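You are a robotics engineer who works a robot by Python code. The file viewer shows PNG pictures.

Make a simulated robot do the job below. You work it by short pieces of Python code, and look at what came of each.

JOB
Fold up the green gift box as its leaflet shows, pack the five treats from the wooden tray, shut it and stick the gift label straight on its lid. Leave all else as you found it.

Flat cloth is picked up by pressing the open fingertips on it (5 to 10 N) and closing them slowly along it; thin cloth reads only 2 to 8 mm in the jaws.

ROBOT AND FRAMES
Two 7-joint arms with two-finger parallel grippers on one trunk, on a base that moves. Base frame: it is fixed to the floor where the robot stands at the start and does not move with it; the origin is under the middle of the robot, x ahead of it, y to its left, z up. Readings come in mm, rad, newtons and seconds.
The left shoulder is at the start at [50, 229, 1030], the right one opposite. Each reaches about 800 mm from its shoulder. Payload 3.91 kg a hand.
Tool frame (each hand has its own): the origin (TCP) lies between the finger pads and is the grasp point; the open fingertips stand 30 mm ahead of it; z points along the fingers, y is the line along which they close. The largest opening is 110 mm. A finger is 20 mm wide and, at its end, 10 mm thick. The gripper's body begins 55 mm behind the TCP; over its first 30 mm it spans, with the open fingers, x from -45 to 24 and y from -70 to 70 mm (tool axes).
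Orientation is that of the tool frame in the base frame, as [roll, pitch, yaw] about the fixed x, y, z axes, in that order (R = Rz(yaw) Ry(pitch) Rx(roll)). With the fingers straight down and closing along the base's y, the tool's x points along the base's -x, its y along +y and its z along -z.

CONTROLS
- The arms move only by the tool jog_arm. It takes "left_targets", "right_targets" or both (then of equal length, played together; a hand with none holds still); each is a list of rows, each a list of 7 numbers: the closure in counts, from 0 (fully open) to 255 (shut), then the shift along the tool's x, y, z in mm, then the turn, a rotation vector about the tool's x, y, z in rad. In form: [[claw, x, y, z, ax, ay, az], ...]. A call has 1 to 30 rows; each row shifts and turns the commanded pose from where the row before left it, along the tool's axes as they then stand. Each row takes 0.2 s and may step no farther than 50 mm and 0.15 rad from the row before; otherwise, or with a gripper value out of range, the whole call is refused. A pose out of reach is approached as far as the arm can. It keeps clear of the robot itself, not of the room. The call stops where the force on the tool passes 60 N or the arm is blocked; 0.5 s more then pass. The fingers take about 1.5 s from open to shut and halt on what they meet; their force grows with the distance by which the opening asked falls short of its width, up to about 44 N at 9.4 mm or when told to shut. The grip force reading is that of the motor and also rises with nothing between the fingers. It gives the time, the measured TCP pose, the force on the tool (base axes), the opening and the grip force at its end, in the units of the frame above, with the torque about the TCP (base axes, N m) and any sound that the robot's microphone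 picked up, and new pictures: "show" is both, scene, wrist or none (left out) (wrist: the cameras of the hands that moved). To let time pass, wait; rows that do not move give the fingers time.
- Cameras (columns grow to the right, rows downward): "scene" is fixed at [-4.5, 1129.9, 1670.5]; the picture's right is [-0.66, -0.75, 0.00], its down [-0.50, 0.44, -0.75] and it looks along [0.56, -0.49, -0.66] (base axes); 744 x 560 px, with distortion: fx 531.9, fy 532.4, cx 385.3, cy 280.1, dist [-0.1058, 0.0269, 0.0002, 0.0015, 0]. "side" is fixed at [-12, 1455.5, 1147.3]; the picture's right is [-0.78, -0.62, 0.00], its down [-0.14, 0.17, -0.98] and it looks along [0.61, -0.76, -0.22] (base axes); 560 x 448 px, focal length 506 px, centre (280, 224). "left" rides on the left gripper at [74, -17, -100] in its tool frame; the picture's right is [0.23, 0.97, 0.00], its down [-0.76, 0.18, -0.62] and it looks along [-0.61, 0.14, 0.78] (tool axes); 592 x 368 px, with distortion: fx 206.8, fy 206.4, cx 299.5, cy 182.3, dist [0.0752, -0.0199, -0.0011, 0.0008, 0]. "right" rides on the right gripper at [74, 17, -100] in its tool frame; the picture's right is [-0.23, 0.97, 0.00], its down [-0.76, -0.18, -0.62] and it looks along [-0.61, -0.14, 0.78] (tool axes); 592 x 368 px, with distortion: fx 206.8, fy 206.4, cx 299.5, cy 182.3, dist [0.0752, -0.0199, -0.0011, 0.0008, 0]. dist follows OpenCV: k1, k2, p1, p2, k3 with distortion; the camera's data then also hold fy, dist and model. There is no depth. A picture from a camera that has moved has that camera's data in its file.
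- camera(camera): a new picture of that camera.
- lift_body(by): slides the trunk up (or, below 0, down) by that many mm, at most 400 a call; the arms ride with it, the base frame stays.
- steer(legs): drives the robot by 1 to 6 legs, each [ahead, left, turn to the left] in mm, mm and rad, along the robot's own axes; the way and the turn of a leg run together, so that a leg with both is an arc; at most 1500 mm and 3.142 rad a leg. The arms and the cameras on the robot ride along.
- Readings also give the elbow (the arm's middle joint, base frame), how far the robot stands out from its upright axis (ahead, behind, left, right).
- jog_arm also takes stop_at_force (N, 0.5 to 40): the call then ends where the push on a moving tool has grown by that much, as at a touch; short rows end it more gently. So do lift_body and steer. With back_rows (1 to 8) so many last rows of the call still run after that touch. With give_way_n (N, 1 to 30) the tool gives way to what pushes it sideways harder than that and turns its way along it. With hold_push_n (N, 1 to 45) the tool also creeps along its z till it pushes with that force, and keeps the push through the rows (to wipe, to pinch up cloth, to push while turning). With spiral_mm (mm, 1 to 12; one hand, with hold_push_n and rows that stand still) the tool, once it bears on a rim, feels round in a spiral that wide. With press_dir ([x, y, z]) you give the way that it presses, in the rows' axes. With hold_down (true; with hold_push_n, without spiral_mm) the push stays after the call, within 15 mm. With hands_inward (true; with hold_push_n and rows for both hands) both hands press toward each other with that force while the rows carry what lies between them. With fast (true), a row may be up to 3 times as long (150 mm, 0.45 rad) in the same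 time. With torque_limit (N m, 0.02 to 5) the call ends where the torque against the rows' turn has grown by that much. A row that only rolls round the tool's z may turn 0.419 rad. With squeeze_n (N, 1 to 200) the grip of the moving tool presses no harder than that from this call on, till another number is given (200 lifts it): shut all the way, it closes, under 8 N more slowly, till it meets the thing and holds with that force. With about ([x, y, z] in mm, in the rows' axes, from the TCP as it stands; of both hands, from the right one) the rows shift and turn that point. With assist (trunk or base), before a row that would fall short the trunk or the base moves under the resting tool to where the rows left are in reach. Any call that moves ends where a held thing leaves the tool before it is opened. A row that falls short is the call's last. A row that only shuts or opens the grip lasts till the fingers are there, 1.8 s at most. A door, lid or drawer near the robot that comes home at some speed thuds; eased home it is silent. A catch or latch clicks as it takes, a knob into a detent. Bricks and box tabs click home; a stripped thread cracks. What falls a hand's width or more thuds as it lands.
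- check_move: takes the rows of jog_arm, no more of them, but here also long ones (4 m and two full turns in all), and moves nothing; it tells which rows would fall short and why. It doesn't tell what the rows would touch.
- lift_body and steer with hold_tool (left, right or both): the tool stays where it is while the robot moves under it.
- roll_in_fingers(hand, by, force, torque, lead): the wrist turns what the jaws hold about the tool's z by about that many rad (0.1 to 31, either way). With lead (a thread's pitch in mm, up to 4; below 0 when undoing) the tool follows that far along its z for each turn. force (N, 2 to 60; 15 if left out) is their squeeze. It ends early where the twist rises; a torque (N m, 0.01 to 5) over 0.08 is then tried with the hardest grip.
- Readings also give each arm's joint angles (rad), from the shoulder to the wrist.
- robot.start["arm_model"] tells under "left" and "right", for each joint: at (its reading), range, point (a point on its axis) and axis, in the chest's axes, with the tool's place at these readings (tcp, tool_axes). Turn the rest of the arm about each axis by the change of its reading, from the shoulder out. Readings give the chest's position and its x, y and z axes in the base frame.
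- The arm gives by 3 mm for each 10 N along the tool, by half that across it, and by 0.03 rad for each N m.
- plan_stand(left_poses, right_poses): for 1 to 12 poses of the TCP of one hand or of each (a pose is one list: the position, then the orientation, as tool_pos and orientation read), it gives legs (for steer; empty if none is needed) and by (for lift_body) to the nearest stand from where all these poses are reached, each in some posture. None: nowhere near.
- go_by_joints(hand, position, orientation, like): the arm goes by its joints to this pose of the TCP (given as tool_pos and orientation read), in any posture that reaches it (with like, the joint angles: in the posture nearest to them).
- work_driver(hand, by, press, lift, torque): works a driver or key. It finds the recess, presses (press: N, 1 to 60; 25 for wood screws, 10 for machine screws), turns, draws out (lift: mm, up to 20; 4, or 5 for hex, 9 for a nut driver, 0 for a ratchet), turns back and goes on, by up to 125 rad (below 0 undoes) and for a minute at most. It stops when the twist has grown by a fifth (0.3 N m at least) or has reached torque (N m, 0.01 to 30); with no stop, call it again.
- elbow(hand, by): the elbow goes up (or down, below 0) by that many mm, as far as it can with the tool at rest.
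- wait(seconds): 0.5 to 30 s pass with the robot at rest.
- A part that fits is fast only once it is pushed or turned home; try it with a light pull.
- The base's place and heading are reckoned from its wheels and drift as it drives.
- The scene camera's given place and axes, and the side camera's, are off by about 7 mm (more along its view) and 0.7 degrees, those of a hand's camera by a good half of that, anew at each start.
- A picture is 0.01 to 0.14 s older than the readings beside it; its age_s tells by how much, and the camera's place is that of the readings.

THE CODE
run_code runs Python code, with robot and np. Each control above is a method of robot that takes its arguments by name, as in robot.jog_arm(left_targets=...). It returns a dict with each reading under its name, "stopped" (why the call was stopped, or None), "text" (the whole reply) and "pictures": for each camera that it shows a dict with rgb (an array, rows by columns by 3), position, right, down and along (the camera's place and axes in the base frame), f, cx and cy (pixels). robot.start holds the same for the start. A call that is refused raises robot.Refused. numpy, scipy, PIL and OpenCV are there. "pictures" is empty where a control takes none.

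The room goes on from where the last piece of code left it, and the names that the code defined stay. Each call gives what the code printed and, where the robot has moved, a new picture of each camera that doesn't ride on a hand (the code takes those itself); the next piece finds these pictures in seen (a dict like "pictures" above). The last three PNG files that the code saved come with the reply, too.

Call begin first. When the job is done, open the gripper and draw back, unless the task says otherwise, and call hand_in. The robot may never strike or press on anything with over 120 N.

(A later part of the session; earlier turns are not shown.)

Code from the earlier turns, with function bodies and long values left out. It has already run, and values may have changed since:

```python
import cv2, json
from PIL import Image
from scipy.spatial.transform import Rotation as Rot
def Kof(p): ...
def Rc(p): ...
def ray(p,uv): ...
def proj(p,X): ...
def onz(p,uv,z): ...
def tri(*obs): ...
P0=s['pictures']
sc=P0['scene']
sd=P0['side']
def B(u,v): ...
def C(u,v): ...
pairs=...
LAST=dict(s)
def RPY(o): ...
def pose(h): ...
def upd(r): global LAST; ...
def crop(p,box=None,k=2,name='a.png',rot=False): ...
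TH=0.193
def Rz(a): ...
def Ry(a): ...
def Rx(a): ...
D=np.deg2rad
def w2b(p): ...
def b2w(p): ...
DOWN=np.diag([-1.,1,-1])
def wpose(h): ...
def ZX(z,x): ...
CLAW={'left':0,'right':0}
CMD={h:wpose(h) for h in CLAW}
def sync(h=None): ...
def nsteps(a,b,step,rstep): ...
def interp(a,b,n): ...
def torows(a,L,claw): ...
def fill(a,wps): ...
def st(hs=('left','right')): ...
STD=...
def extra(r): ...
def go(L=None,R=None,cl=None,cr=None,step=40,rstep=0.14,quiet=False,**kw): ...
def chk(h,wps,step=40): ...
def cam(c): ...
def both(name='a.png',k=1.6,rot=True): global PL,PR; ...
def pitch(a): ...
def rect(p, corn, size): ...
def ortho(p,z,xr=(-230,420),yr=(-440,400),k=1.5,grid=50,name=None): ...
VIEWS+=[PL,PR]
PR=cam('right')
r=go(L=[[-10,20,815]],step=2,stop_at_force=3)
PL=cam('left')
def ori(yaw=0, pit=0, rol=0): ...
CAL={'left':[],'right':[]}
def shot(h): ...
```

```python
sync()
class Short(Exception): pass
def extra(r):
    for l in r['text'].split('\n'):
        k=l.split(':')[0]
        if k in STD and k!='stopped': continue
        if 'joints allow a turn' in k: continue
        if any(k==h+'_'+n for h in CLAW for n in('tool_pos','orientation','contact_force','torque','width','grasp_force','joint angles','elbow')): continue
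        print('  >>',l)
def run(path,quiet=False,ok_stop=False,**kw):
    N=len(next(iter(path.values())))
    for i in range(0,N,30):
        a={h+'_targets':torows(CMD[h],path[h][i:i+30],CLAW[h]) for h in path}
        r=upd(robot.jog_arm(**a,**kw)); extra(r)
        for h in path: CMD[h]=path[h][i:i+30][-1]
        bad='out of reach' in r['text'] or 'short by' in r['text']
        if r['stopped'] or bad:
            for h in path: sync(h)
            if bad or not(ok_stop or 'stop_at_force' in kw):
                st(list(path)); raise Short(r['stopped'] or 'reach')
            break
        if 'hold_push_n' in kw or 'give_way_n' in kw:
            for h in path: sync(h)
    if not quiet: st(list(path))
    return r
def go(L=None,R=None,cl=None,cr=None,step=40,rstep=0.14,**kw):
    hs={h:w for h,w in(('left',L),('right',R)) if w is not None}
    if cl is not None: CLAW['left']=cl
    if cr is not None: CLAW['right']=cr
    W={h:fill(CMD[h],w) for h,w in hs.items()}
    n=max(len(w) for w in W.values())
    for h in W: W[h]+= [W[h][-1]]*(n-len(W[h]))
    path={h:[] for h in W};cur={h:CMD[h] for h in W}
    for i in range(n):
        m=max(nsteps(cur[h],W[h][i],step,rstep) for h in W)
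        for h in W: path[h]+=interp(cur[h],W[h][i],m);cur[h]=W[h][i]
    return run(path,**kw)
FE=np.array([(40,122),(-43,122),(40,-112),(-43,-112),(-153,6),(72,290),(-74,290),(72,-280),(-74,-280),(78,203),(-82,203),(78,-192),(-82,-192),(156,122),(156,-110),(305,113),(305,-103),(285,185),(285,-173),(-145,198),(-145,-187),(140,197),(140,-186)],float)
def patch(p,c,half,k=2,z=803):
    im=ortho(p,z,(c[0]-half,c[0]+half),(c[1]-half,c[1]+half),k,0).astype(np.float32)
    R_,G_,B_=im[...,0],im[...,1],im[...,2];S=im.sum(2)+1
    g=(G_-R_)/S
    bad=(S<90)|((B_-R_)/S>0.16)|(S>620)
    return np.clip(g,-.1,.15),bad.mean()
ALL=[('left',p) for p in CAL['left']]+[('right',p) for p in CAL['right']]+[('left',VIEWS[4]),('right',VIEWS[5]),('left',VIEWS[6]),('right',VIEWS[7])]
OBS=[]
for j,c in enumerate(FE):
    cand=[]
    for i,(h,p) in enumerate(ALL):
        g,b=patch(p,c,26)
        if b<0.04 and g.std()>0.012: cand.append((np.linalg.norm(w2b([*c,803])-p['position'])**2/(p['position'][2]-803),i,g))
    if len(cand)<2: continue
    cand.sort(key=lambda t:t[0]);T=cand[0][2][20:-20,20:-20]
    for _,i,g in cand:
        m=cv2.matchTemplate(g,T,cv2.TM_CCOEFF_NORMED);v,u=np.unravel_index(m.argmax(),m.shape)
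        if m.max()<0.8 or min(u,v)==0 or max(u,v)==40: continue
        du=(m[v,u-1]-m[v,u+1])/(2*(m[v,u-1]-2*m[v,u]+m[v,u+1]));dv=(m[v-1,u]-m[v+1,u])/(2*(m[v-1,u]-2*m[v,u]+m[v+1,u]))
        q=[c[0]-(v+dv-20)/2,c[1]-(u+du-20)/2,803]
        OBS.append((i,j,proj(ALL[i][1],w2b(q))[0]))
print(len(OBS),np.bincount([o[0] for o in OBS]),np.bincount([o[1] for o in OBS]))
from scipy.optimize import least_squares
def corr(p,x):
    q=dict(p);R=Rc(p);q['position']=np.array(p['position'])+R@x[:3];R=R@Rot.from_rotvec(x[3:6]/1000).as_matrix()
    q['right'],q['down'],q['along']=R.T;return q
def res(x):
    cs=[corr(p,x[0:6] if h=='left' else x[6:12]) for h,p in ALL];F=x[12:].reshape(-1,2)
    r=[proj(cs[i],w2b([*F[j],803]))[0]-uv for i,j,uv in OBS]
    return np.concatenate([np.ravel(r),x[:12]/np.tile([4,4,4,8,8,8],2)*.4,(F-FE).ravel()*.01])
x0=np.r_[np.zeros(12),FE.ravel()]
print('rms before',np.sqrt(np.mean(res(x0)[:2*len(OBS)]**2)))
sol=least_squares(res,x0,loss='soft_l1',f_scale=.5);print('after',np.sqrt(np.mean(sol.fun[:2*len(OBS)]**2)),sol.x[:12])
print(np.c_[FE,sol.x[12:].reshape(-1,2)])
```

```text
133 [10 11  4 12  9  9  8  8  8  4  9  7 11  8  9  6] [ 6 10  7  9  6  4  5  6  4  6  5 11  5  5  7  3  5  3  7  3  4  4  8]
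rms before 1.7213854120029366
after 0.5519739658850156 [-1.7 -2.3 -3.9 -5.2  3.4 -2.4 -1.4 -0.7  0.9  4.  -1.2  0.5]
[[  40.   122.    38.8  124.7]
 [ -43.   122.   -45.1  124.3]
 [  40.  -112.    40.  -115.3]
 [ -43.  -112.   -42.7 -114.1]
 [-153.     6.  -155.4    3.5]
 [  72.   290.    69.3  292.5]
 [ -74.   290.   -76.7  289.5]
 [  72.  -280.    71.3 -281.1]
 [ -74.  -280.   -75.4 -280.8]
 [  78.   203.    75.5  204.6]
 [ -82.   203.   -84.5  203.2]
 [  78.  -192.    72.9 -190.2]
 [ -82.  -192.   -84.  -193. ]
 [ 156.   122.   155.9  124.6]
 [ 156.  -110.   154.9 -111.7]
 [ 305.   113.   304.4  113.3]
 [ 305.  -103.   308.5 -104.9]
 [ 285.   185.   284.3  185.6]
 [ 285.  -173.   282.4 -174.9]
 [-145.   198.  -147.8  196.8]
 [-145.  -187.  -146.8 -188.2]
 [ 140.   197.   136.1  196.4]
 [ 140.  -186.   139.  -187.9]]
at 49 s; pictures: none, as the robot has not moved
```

```python
CORR={'left':sol.x[:6].copy(),'right':sol.x[6:12].copy(),'scene':np.zeros(6),'side':np.zeros(6)}
def cam(c):
    r=upd(robot.camera(camera=c)); return corr(r['pictures'][c],CORR[c])
ims=[]
for h,p in ALL:
    q=corr(p,CORR[h]);im=ortho(q,803,(-210,400),(-320,320),2.2,0).astype(np.float32)
    S=im.sum(2)+1;bad=((S<90)|((im[...,2]-im[...,0])/S>0.16)).astype(np.uint8)
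    bad=cv2.dilate(cv2.morphologyEx(bad,cv2.MORPH_OPEN,np.ones((9,9))),np.ones((41,41)))
    xs=np.arange(400,-210,-1/2.2);ys=np.arange(320,-320,-1/2.2);Y,X=np.meshgrid(ys,xs);o=b2w(q['position'])
    w=(((X-o[0])**2+(Y-o[1])**2+(o[2]-803)**2)/(o[2]-803)/300)**-4*cv2.GaussianBlur(1.-bad,(0,0),8)*(1-bad)+1e-12
    ims.append((im,w))
comp=(sum(i*w[...,None] for i,w in ims)/sum(w for i,w in ims)[...,None]).clip(0,255).astype(np.uint8)
c2=comp.copy()
for x in range(-200,401,20):
    v=int(round((400-x)*2.2));cv2.line(c2,(0,v),(12,v),(255,255,0),1);cv2.putText(c2,str(x),(14,v+4),0,.4,(255,255,0),1)
Image.fromarray(c2).save('a.png')
G=comp[...,1].astype(float)
from scipy.signal import find_peaks
from scipy.ndimage import gaussian_filter1d as gf
def prof(axis,lo,hi):
    if axis=='x': a=G[:,int((320-hi)*2.2):int((320-lo)*2.2)].mean(1);c=xs;Rr=comp[:,int((320-hi)*2.2):int((320-lo)*2.2),0].mean(1)
    else: a=G[int((400-hi)*2.2):int((400-lo)*2.2)].mean(0);c=ys;Rr=comp[int((400-hi)*2.2):int((400-lo)*2.2),:,0].mean(0)
    d=gf(a,12)-gf(a,1.5);pk,_=find_peaks(d,height=1.5)
    e=np.abs(np.gradient(gf(Rr-a,1.5)));pe,_=find_peaks(e,height=4)
    print(axis,lo,hi,'creases',c[pk],'edges',c[pe])
prof('x',40,90);prof('x',-90,-40);prof('x',140,165);prof('x',-165,-140);prof('x',230,270);prof('x',-270,-230)
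prof('y',-20,20);prof('y',30,50);prof('y',-135,-95);prof('y',90,130);prof('y',240,275);prof('y',325,355)
```

```text
x 40 90 creases [ 386.8  374.1  339.1  305.5  150.9   73.6   40.9  -82.7 -160.9 -202.3] edges [-161.4]
x -90 -40 creases [ 388.2  375.   305.9  285.   270.5  151.8   73.6  -84.1 -161.8 -178.6 -204.1] edges [-160.9]
x 140 165 creases [ 387.3  341.4  314.5  284.1  173.2  147.7   76.4  -86.4 -156.8 -183.2 -203.2] edges [ 147.7   74.5  -84.5  -87.7 -157.3]
x -165 -140 creases [ 385.5  365.9  331.8  299.5  278.6  170.9  146.4   89.1   76.8   41.8   19.5   15.9  -85.  -156.8 -181.4 -186.8 -206.8] edges [ 147.7  -83.6  -86.4 -156.4]
x 230 270 creases [ 388.6  305.5  261.8  183.6  120.   108.6   89.5   69.1  -81.4 -105.5 -132.7 -170.  -184.5 -204.5] edges [ 70.5 -79.5]
x -270 -230 creases [ 386.4  369.5  345.   325.9  320.5  292.3  257.7  217.7  162.3  147.3  141.8  119.1   95.9   78.6  -81.4 -170.5 -198.2] edges [ 70.  -77.7]
y -20 20 creases [ 285.5  213.2  206.4  159.5  127.7  -11.8 -117.3 -134.5 -195.9 -202.3] edges [ 288.2 -279.5]
y 30 50 creases [ 295.   286.4  280.   243.6  212.3  206.8  165.9  130.5  121.8   92.7   17.7  -27.7 -112.3 -188.6 -194.1 -202.7 -275.9 -285.9] edges [ 291.8  123.6  118.6 -108.6 -113.2 -280.5]
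y -135 -95 creases [ 201.8  125.  -115.5 -188.2] edges [ 199.1 -189.5]
y 90 130 creases [ 312.7  306.8  234.1  202.7  198.6  174.1  150.9  124.5  -43.6 -114.5 -190.5 -268.2 -274.1] edges [ 200.  -188.6]
y 240 275 creases [ 285.5  282.3  233.2  184.5  116.4  101.4  -58.6  -73.6  -87.3 -106.4 -174.1 -216.8 -246.4 -250.  -269.1 -310. ] edges [ 185.9 -174.5]
y 325 355 creases [ 310.5  245.   111.4  -69.1 -245.  -254.1 -282.7 -310.9 -315.5] edges [112.3]
at 49 s; pictures: a.png
```

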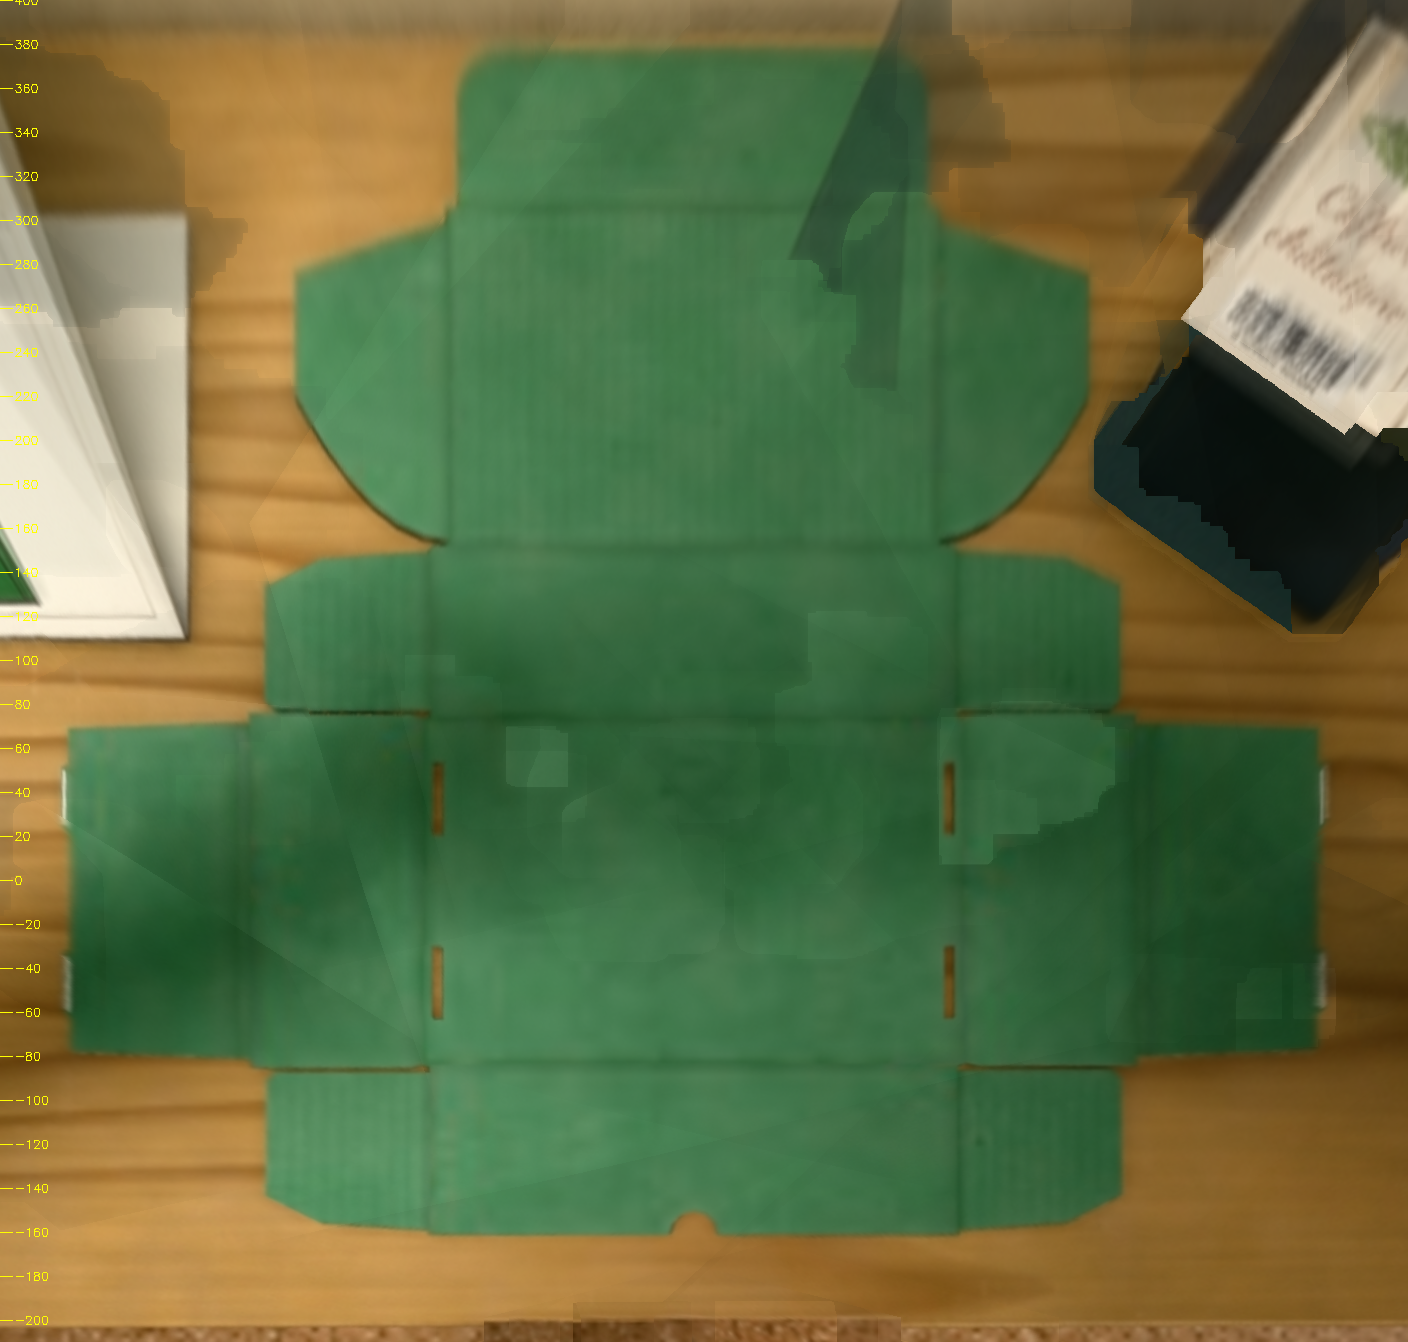

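```python
O=w2b([-5,5,0])   # work origin = middle of base panel
sync()
ZT=801.5;ZC=803
kn={'table FR':(-197,-383,ZT),'Lflap front':(-74,284,ZC),'Lflap back':(74,284,ZC),'Rflap back':(74,-284,ZC),'Rflap front':(-73,-284,ZC),'FL':(-79,122,ZC),'BL':(79,122,ZC),'BR':(79,-122,ZC),'FR':(-79,-122,ZC)}
ex_s=[(B(432,596),(42,116.3)),(B(550,663),(-42,116.3)),(B(673,382),(42,-116.3)),(B(784,436),(-42,-116.3)),(B(283,508),(157,113)),(B(532,311),(157,-113)),(B(446,199),(281,-180)),(B(110,405),(305,112)),(B(345,234),(305,-112))]
ex_d=[(C(483,418),(42,116.3)),(C(654,448),(-42,116.3)),(C(688,292),(42,-116.3)),(C(853,315),(-42,-116.3)),(C(262,385),(157,113)),(C(503,268),(157,-113)),(C(672,523),(-82,194)),(C(305,460),(82,196))]
free=[(( 211.5,211),(147,153.5)),((114.5,472),(29,374)),(B(513,71),C(437,81)),(B(600,177),C(570,118))]
def res2(x):
    a=corr(sc,x[:6]);b=corr(sd,x[6:12]);r=[]
    for k,X in kn.items(): r+= [proj(a,w2b(X))[0]-pairs[k][0],proj(b,w2b(X))[0]-pairs[k][1]]
    for uv,X in ex_s: r.append(proj(a,w2b([*X,ZC]))[0]-uv)
    for uv,X in ex_d: r.append(proj(b,w2b([*X,ZC]))[0]-uv)
    for i,(ua,ub) in enumerate(free):
        X=x[12+3*i:15+3*i];r+=[proj(a,X)[0]-ua,proj(b,X)[0]-ub]
    return np.r_[np.ravel(r),x[:12]/np.tile([10,10,15,15,15,15],2)*.5]
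x0=np.r_[np.zeros(12),np.ravel([tri((sc,a),(sd,b))[0] for a,b in free])]
s2=least_squares(res2,x0,loss='soft_l1',f_scale=.7);print(s2.x[:12],np.sqrt(np.mean(s2.fun**2)),b2w(s2.x[12:].reshape(-1,3)))
CORR['scene']=s2.x[:6];CORR['side']=s2.x[6:12]
# ---- box model
BOX={'pose':[0,0,0],'F':0,'Bk':0,'lid':0,'tuck':0,'dL':0,'dR':0,'eFL':0,'eFR':0,'eBL':0,'eBR':0,'sL':0,'sR':0,'tL':0,'tR':0,'iL':0,'iR':0}
def T4(R=np.eye(3),t=(0,0,0)):
    T=np.eye(4);T[:3,:3]=R;T[:3,3]=t;return T
def hinge(t,yaw,ang): return T4(Rz(D(yaw)),t)@T4(Ry(-D(ang)))
def panels(b=None):
    b=b or BOX;P={}
    T0=T4(Rz(D(b['pose'][2])),(b['pose'][0],b['pose'][1],ZC-.7))
    rec=lambda l,w:[(0,-w),(l,-w),(l,w),(0,w)]
    P['base']=(T0,[(-78.5,-122.5),(78.5,-122.5),(78.5,122.5),(-78.5,122.5)])
    TF=T0@hinge((-78.5,0,0),180,b['F']);P['F']=(TF,[(0,-120.3),(78,-120.3),(78,-11),(68,0),(78,11),(78,120.3),(0,120.3)])
    TB=T0@hinge((78.5,0,0),0,b['Bk']);P['Bk']=(TB,rec(78,120.3))
    ear=[(0,3),(74,3),(74,60),(49,73),(0,76)]
    for n,T,sg in(('eFL',TF,-1),('eFR',TF,1),('eBL',TB,1),('eBR',TB,-1)):
        P[n]=(T@hinge((0,120.3*sg,0),90*sg,b[n]),[(u,-sg*v) for u,v in ear])
    TL=TB@hinge((78,0,0),0,b['lid']);P['lid']=(TL,rec(154,111.3))
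    P['tuck']=(TL@hinge((154,0,0),0,b['tuck']),[(0,-107),(52,-107),(66,-102),(71,-88),(71,88),(66,102),(52,107),(0,107)])
    du=[(0,2),(15,6),(30,16),(50,39),(69,67),(69,124),(0,147)]
    for n,sg in(('L',1),('R',-1)):
        P['d'+n]=(TL@hinge((0,111.3*sg,0),90*sg,b['d'+n]),[(u,-sg*v) for u,v in du])
        TS=T0@hinge((0,122.5*sg,0),90*sg,b['s'+n]);P['s'+n]=(TS,rec(78.5,80))
        TT=TS@hinge((78.5,0,0),0,b['t'+n]);P['t'+n]=(TT,rec(6.5,76))
        P['i'+n]=(TT@hinge((6.5,0,0),0,b['i'+n]),[(0,-76),(76,-73.5),(76,73.5),(0,76)])
    return P
def ppt(n,u,v,w=0,b=None):
    return (panels(b)[n][0]@[u,v,w,1])[:3]
def overlay(p,box=None,k=2,name='a.png',rot=False,b=None,only=None,pts=None):
    im=p['rgb'];box=box or (0,0,im.shape[1],im.shape[0])
    im=np.array(Image.fromarray(np.ascontiguousarray(im[box[1]:box[3],box[0]:box[2]])).resize((int((box[2]-box[0])*k),int((box[3]-box[1])*k)),Image.LANCZOS))
    def px(X):
        Xb=w2b(X);c=(Xb-p['position'])@Rc(p);ok=(c[:,2]>5)&(np.hypot(c[:,0],c[:,1])<1.75*c[:,2])
        return (proj(p,Xb)-box[:2]+.5)*k-.5,ok
    for n,(T,poly) in panels(b).items():
        if only is not None and n not in only: continue
        q=np.array(poly+poly[:1],float)
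        for a,c in zip(q[:-1],q[1:]):
            t=np.linspace(0,1,max(2,int(np.linalg.norm(c-a)/4)))[:,None];L=a+(c-a)*t
            uv,ok=px((np.c_[L,np.zeros(len(L)),np.ones(len(L))]@T.T)[:,:3])
            for w,o in zip(uv,ok):
                if o: cv2.circle(im,(int(w[0]*8),int(w[1]*8)),8,(255,60,200),-1,cv2.LINE_AA,3)
    if pts is not None:
        uv,ok=px(np.array(pts,float).reshape(-1,3))
        for w,o in zip(uv,ok):
            if o: cv2.circle(im,(int(w[0]),int(w[1])),3,(255,255,0),1)
    if rot: im=im[::-1,::-1]
    if name: Image.fromarray(np.ascontiguousarray(im)).save(name)
    return im
tips=[wpose(h)[0]+wpose(h)[1][:,2]*30 for h in CLAW]
overlay(cam('scene'),(230,150,540,410),3.5,'a.png',pts=tips);overlay(cam('side'),(170,150,440,330),4,'b.png',pts=tips);
```

```text
[-19.8  -1.1   4.4  -9.2  27.4   2.7 -17.8  -5.8   2.1  -0.8   5.5  -1.9] 0.6393808694868133 [[ 262.5  228.3 1064.1]
 [ 112.5  648.4  805.7]
 [ 275.6 -252.   873.2]
 [ 151.5 -185.9  873.8]]
at 49 s; pictures: a.png, b.png
```

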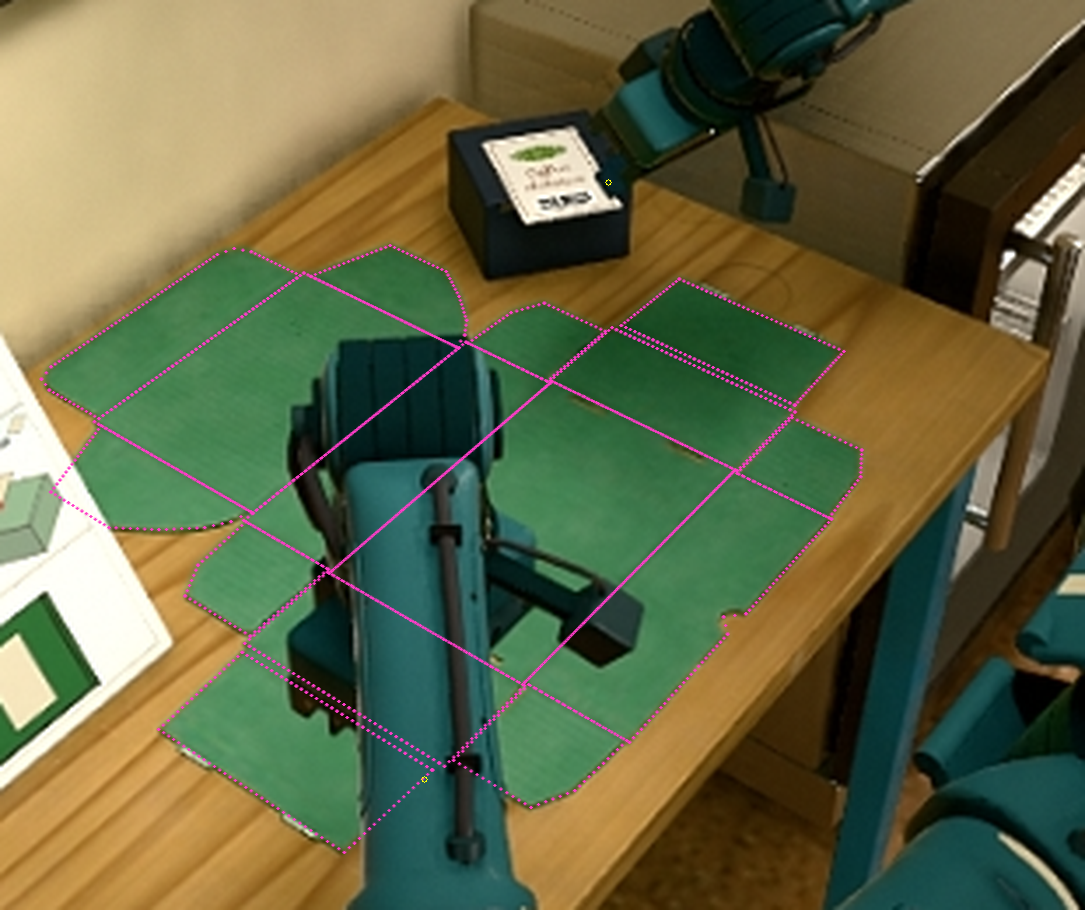

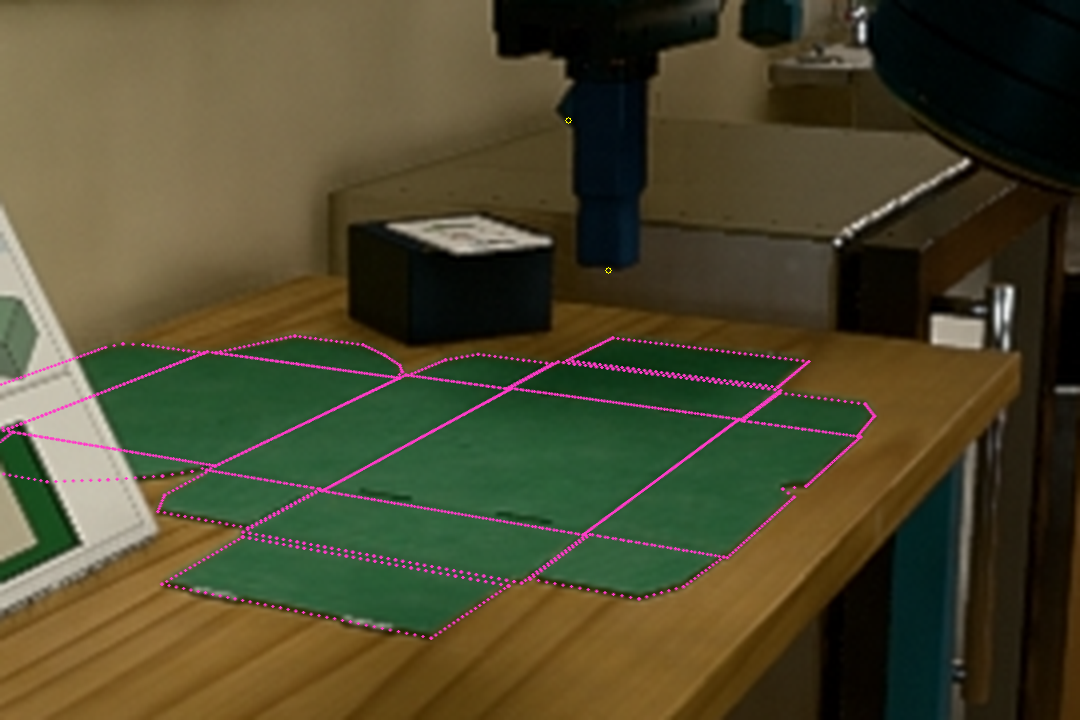

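```python
def tip(p,R,off=(0,0,30)): return (np.array(p,float)-R@np.array(off,float),R)
def tipw(h,off=(0,0,30)):
    p,R=wpose(h);return p+R@np.array(off,float)
def force(h): return np.array(LAST[h+'_contact_force'])@Rz(TH)
def H(h,wps,**kw): return go(**{'L' if h=='left' else 'R':wps},**kw)
def press(h,n,rows=5,hold=True,**kw):
    r=upd(robot.jog_arm(**{h+'_targets':[[CLAW[h],0,0,0,0,0,0]]*rows},hold_push_n=n,**({'hold_down':True} if hold else {}),**kw));extra(r);sync(h);st([h]);return r
def rel(h,d,**kw): return H(h,[CMD[h][0]+np.array(d,float)],**kw)
def wait(t=0.5):
    r=upd(robot.wait(seconds=t));extra(r);return r
go(R=[([-100,-120,960],ori(0,0)),tip([-175,-70,850],ori(0,-3))],quiet=True)
go(L=[([0,120,960],DOWN),tip([30,70,850],DOWN),tip([30,70,809],DOWN)])
press('left',15)
go(R=[tip([-175,-70,808],ori(0,-3))])
rel('right',[0,0,-12],step=1,stop_at_force=2)
print(tipw('right',(-10,0,30)),tipw('left'))
PR=cam('right');overlay(PR,(150,0,450,200),4,'a.png',True,pts=[tipw('right',(x,y,30)) for x in(-10,10) for y in (-10,10)]);
```

```text
l p=[ 28.   68.4 837.2] err=[-2.  -1.6 -1.8] 0.3deg z=[-0.0, 0.0, -1.0] F=[ 0.  -0.8  0. ] w=0.0 g=30.6 elb=[-152.7  298.1 1069.7]
  >> left_mean force: [-2.12, 1.46, 10.36]
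  >> left_still pressing with: 15
  >> right_mean force: [-0.06, 0.28, -0.02]
l p=[ 27.9  68.3 833.2] err=[0. 0. 0.] 0.0deg z=[0.0, 0.0, -1.0] F=[-3.3  2.9 15. ] w=0.0 g=30.9 elb=[-153.7  303.5 1067.1]
  >> left_still pressing with: 15
r p=[-173.2  -66.7  837.2] err=[ 0.2  3.3 -0.8] 0.5deg z=[-0.05, 0.01, -1.0] F=[-0.4 -0.3  0.3] w=0.0 g=34.2 elb=[-173.3 -355.8 1118.7]
  >> left_still pressing with: 15
  >> stopped in row 10 (right hand): the force on the tool changed by as much as was asked; the commanded pose now lies on the row's line, as far along as the tool got
r p=[-171.3  -67.   830.1] err=[0. 0. 0.] 0.0deg z=[-0.05, 0.01, -1.0] F=[ 1.3 -0.3  1.4] w=0.0 g=33.6 elb=[-171.5 -353.9 1113.1]
[-162.8  -66.8  799.6] [ 27.9  68.4 803.2]
at 59 s; pictures: scene, side, a.png
```

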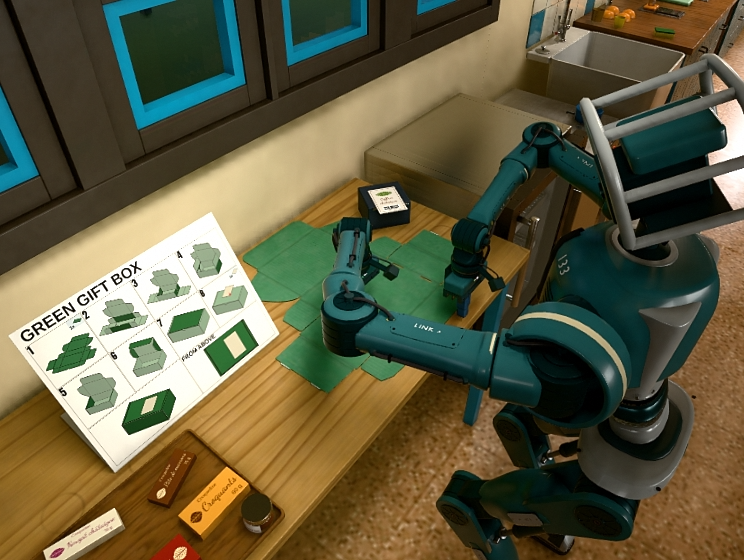

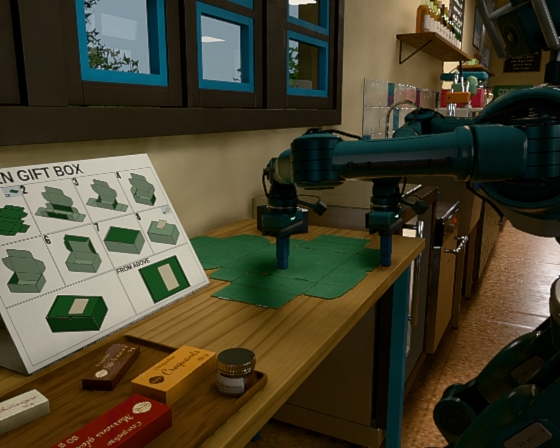

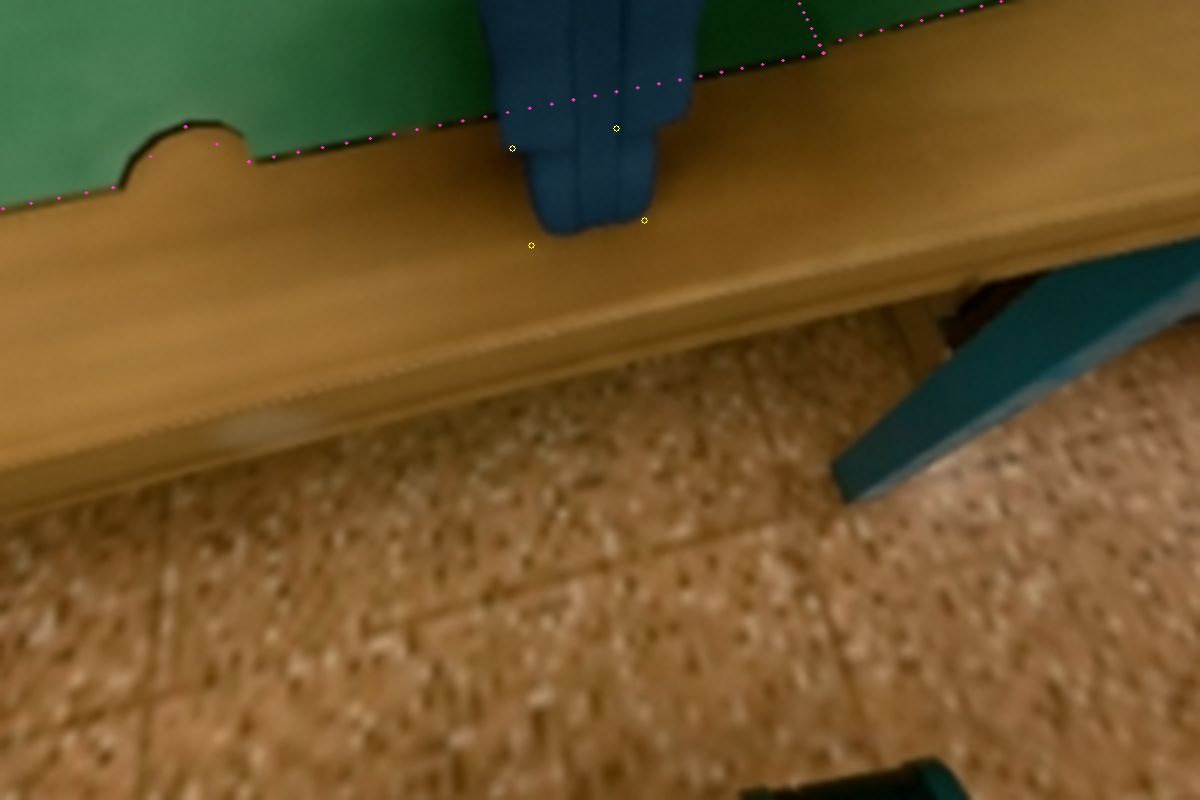

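```python
rel('right',[14,0,0.3],step=1,stop_at_force=5)
print(tipw('right',(-10,0,30)),tipw('left'),force('left'))
```

```text
>> left_still pressing with: 15
  >> stopped in row 12 (right hand): the force on the tool changed by as much as was asked; the commanded pose now lies on the row's line, as far along as the tool got
r p=[-163.4  -69.8  830.2] err=[0. 0. 0.] 0.0deg z=[-0.06, 0.0, -1.0] F=[-1.2 -0.3  1. ] w=0.0 g=33.9 elb=[-171.1 -357.  1108.7]
[-155.1  -69.7  799.7] [ 28.   68.4 803.2] [-2.1  2.6 14.8]
at 62 s; pictures: scene, side
```

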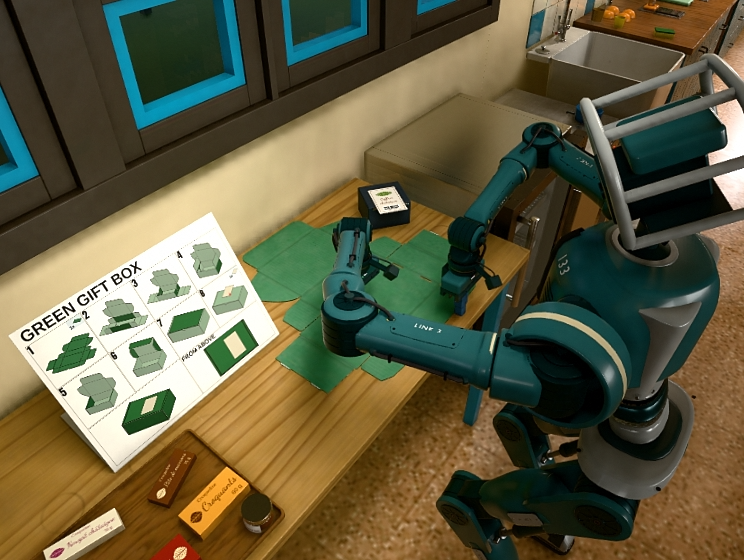

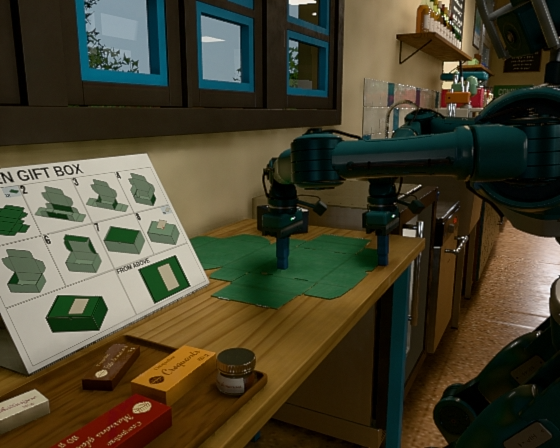

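```python
def arcpath(h,hp,axis,angs,turn=0):
    # swing the commanded point of contact about a line through hp; turn: share of the swing that the tool turns too
    p0,R0=CMD[h];c0=p0+R0[:,2]*30;out=[]
    for a in angs:
        Q=Rot.from_rotvec(np.array(axis,float)*D(a)).as_matrix();R=Rot.from_rotvec(np.array(axis,float)*D(a)*turn).as_matrix()@R0
        out.append(tip(hp+Q@(c0-hp),R))
    return out
p0,R0=CMD['right']
path=[(p0,R0)]*4+[(p0+np.array([78*(1-np.cos(D(a))),0,78*np.sin(D(a))]),R0) for a in np.arange(1,21,1.)]
run({'right':path},hold_push_n=5,press_dir=[float(v) for v in R0.T@[1,0,0]])
print(tipw('right',(-10,0,30)),tipw('left'),force('left'))
PR=cam('right');overlay(PR,(100,0,500,230),3,'a.png',True);
overlay(cam('side'),(170,150,440,330),4,'b.png');
```

```text
>> left_still pressing with: 15
r p=[-131.4  -68.6  857.4] err=[0. 0. 0.] 0.0deg z=[-0.06, 0.0, -1.0] F=[-1.3 -0.6  0.4] w=0.0 g=34.0 elb=[-173.1 -355.9 1123.8]
[-123.2  -68.5  826.9] [ 28.3  65.7 802.2] [-0.9  2.8 14.9]
at 67 s; pictures: scene, side, a.png, b.png
```

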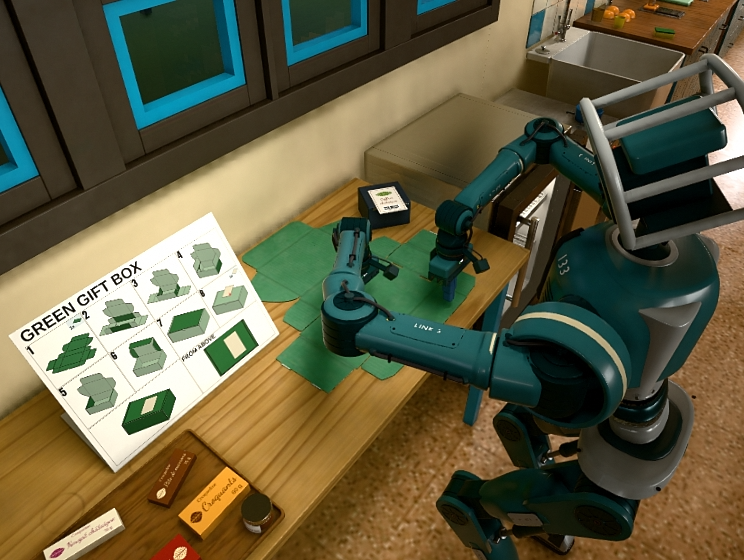

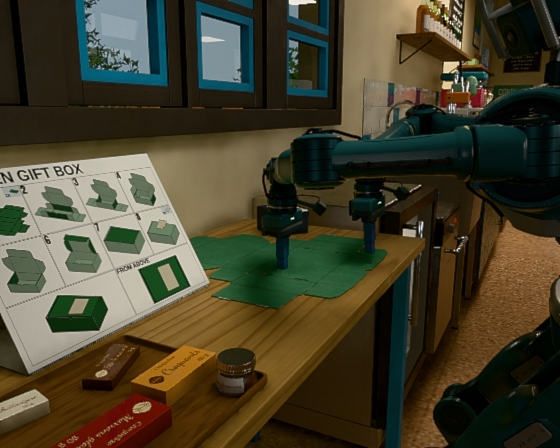

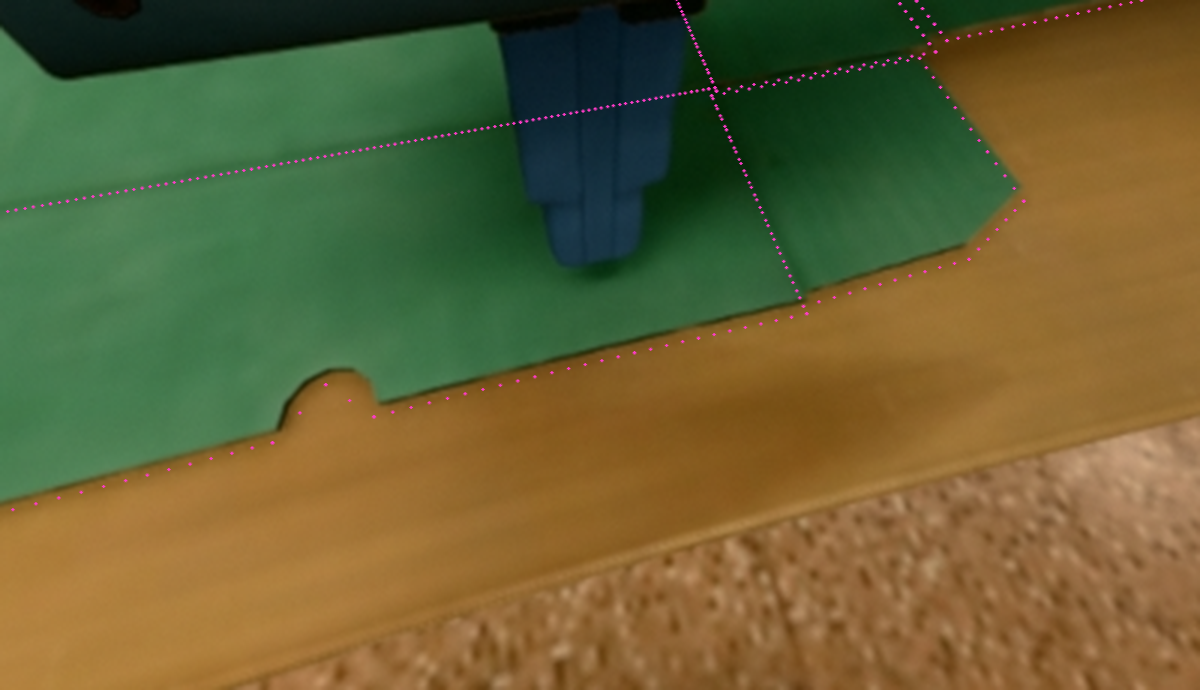

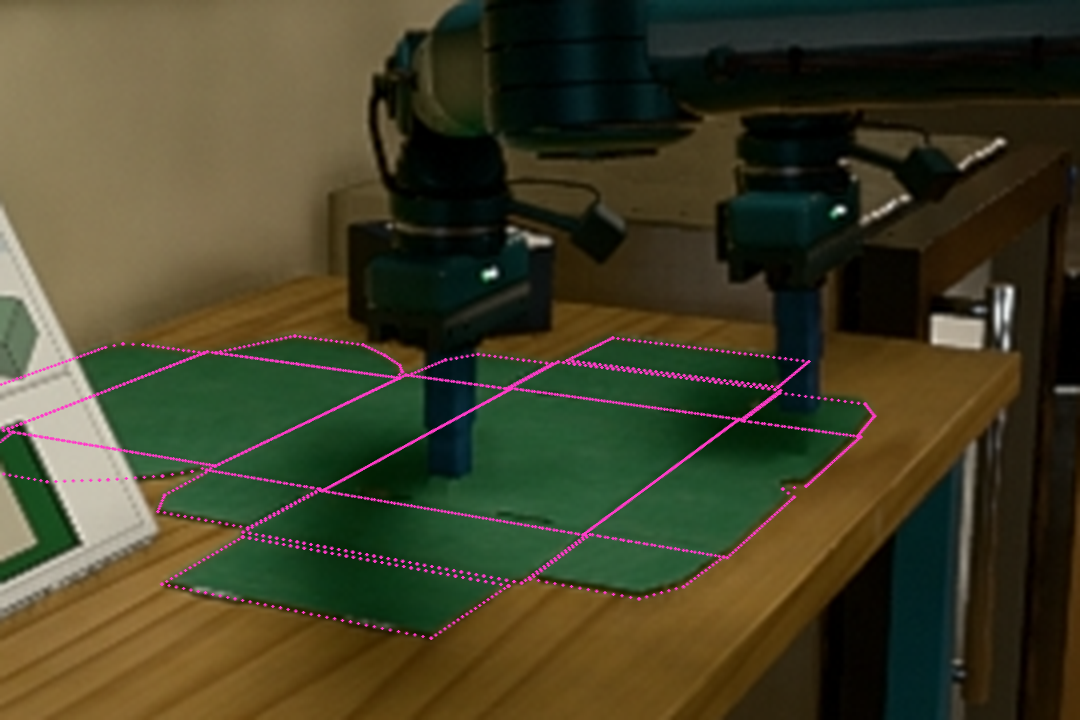

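```python
R0=ori(0,-3)
go(R=[tip([-175,-50,830],R0),tip([-175,-50,806],R0)],quiet=True)
rel('right',[0,0,-10],step=1,stop_at_force=2)
rel('right',[16,0,0.3],step=1,stop_at_force=3)
print(tipw('right',(-10,0,30)))
PR=cam('right');overlay(PR,(100,0,500,230),3,'a.png',True);
p0,_=CMD['right']
for a in (0,2,4,6,8,10,13,16):
    go(R=[p0+np.array([1.0+78*(1-np.cos(D(a+3))),0,78*np.sin(D(a))])],step=1,quiet=True);wait()
    print(a,tipw('right',(-10,0,30)),force('right'),LAST.get('right_mean force'),force('left'))
PR=cam('right');overlay(PR,(100,0,500,230),3,'b.png',True);
```

```text
>> left_still pressing with: 15
  >> left_still pressing with: 15
  >> stopped in row 7 (right hand): the force on the tool changed by as much as was asked; the commanded pose now lies on the row's line, as far along as the tool got
r p=[-172.8  -50.8  831. ] err=[0. 0. 0.] 0.0deg z=[-0.05, -0.0, -1.0] F=[-0.3 -1.7  1.7] w=0.0 g=33.6 elb=[-166.7 -339.3 1108.2]
  >> left_still pressing with: 15
  >> stopped in row 14 (right hand): the force on the tool changed by as much as was asked; the commanded pose now lies on the row's line, as far along as the tool got
r p=[-163.3  -49.7  832.1] err=[0. 0. 0.] 0.0deg z=[-0.05, -0.0, -1.0] F=[-0.6 -0.7 -0.9] w=0.0 g=34.5 elb=[-166.7 -339.3 1108.2]
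[-154.9  -49.9  801.6]
  >> left_still pressing with: 15
  >> left_mean force: [-1.36, 1.85, 15.05]
  >> left_still pressing with: 15
  >> right_mean force: [-2.3, 0.44, 0.41]
0 [-154.8  -49.8  801.2] [-3.1  0.7  0.1] [-2.3, 0.44, 0.41] [-0.5  1.5 13.7]
  >> left_still pressing with: 15
  >> left_mean force: [-1.07, 1.19, 14.37]
  >> left_still pressing with: 15
  >> right_mean force: [-2.19, 0.0, -0.82]
2 [-154.1  -50.5  802.8] [-2.6 -0.3 -1.1] [-2.19, 0.0, -0.82] [ 0.2  1.3 14.9]
  >> left_still pressing with: 15
  >> left_mean force: [-1.18, 1.28, 14.41]
  >> left_still pressing with: 15
  >> right_mean force: [-0.07, 0.24, 0.24]
4 [-153.7  -50.3  805.2] [ 0.1  0.4 -0.3] [-0.07, 0.24, 0.24] [-0.4  2.2 15. ]
  >> left_still pressing with: 15
  >> left_mean force: [-0.83, 1.23, 14.85]
  >> left_still pressing with: 15
  >> right_mean force: [0.11, -0.33, 0.27]
6 [-152.6  -51.2  808.7] [ 0.3 -0.3  0.1] [0.11, -0.33, 0.27] [-1.4  1.9 13.6]
  >> left_still pressing with: 15
  >> left_mean force: [-1.23, 1.63, 14.62]
  >> left_still pressing with: 15
  >> right_mean force: [0.07, 0.18, 0.15]
8 [-154.   -51.4  812.2] [-0.4 -0.4 -0.8] [0.07, 0.18, 0.15] [-0.5  1.8 15.6]
  >> left_still pressing with: 15
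  >> left_mean force: [-1.38, 1.39, 14.23]
  >> left_still pressing with: 15
  >> right_mean force: [0.52, 0.04, 0.04]
10 [-153.9  -49.   813.3] [ 0.3 -0.1  0.4] [0.52, 0.04, 0.04] [-1.3  2.5 14.6]
  >> left_still pressing with: 15
  >> left_mean force: [-1.39, 1.5, 14.67]
  >> left_still pressing with: 15
  >> right_mean force: [0.05, 0.23, -0.18]
13 [-151.7  -49.8  818.4] [ 0.6  1.2 -0.6] [0.05, 0.23, -0.18] [ 0.2  0.8 14.8]
  >> left_still pressing with: 15
  >> left_mean force: [-1.23, 1.29, 14.39]
  >> left_still pressing with: 15
  >> right_mean force: [0.02, -0.11, -0.3]
16 [-149.9  -49.2  822.1] [-0.1  0.  -0.5] [0.02, -0.11, -0.3] [-0.2  1.9 14.9]
at 86 s; pictures: scene, side, a.png, b.png
```

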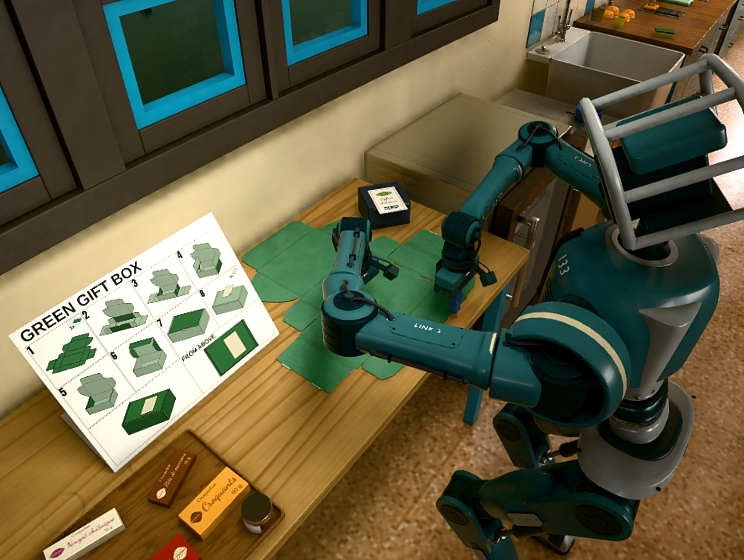

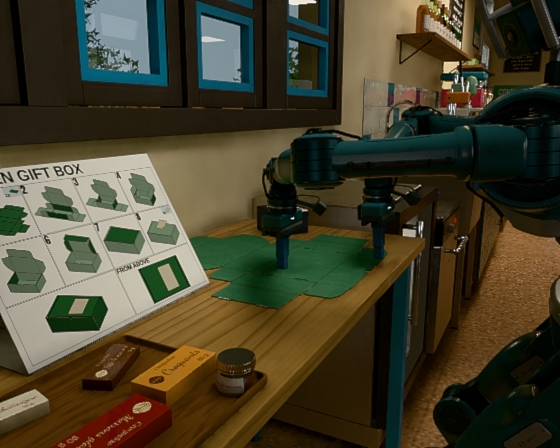

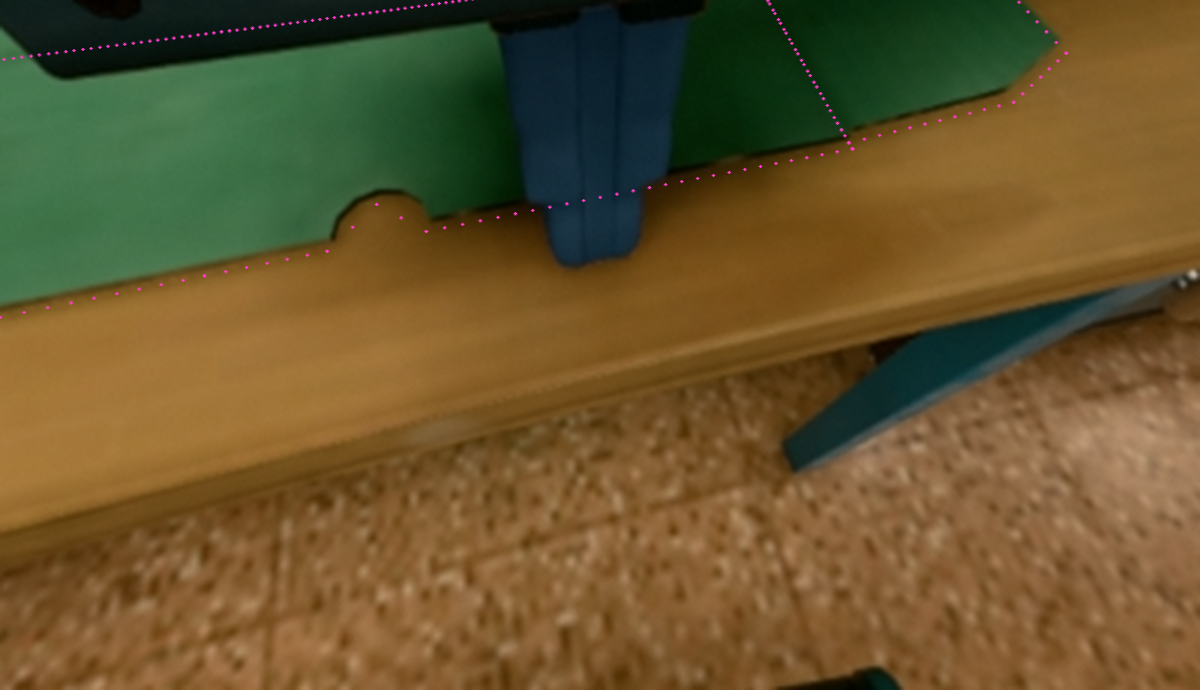

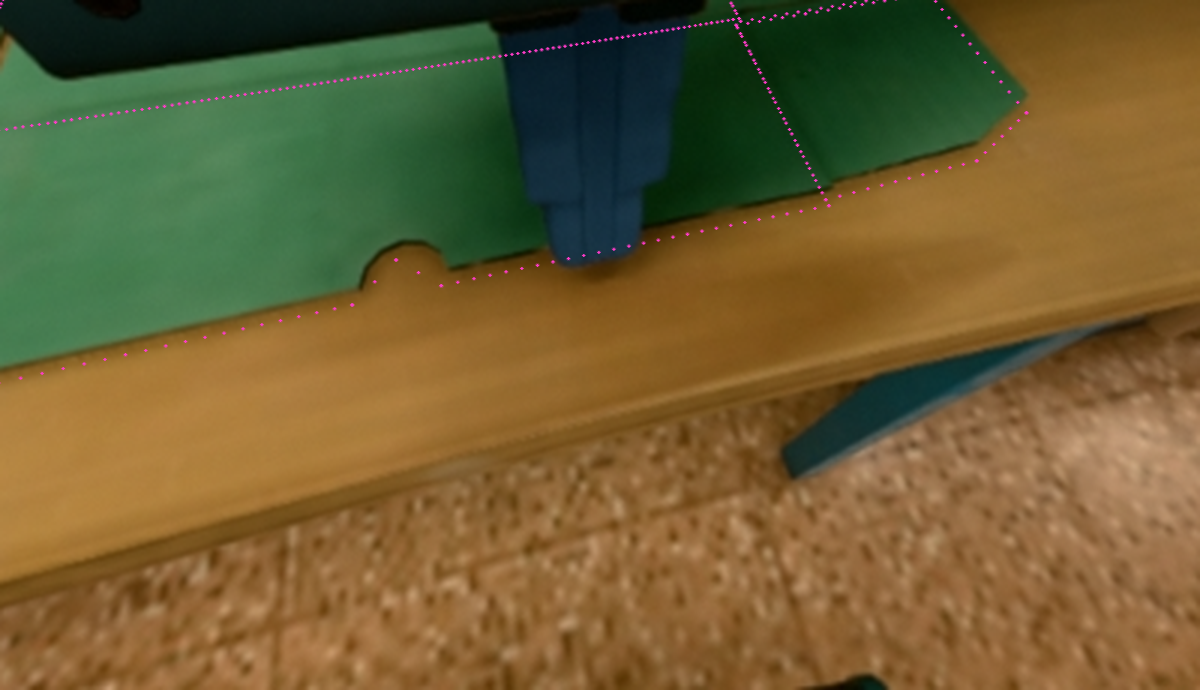

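```python
def extra(r):
    for l in r['text'].split('\n'):
        k=l.split(':')[0]
        if k in STD and k!='stopped': continue
        if 'joints allow a turn' in k or 'mean force' in k or 'still pressing' in k: continue
        if any(k==h+'_'+n for h in CLAW for n in('tool_pos','orientation','contact_force','torque','width','grasp_force','joint angles','elbow')): continue
        print('  >>',l.replace('the force on the tool changed by as much as was asked; the commanded pose now lies on the row\'s line, as far along as the tool got','touch'))
def mf(h,t=0.5):
    r=wait(t);return np.array(r[h+'_mean force'])@Rz(TH)
def cw(w): return int(round(np.clip(255*(1-w/110),0,255)))
sc=corr(P0['scene'],CORR['scene']);sd=corr(P0['side'],CORR['side'])
for a,b in((B(1048,123),C(1045,103)),):
    X,e=tri((sc,a),(sd,b));print('fridge',b2w(X),e)
R0=ori(0,0,4);off=(0,-35,30)
go(R=[tip([-150,-60,880],ori(0,0)),tip([0,-300,850],R0,off)],cr=cw(70),quiet=True)
go(R=[tip([0,-297,808],R0,off)])
rel('right',[0,0,-12],step=1,stop_at_force=2)
print(tipw('right',off))
PR=cam('right');overlay(PR,(100,0,500,230),3,'a.png',True,pts=[tipw('right',(x,y,30)) for x in(-10,10) for y in (-35,-45,35)]);
```

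```text
fridge [ -39.7 -451.3  854.5] [1.2, 1.2]
r p=[  -0.2 -264.8  838. ] err=[-0.2 -0.6 -2.4] 0.4deg z=[0.01, 0.07, -1.0] F=[-0.5  0.2 -0.1] w=69.7 g=0.1 elb=[-236.5 -453.4 1094.7]
  >> stopped in row 7 (right hand): touch
r p=[  -1.3 -264.1  833.1] err=[0. 0. 0.] 0.0deg z=[0.01, 0.07, -1.0] F=[ 0.1 -0.3  1.7] w=69.7 g=0.0 elb=[-234.4 -451.6 1095.3]
[  -1.3 -296.9  800.7]
at 91 s; pictures: scene, side, a.png
```

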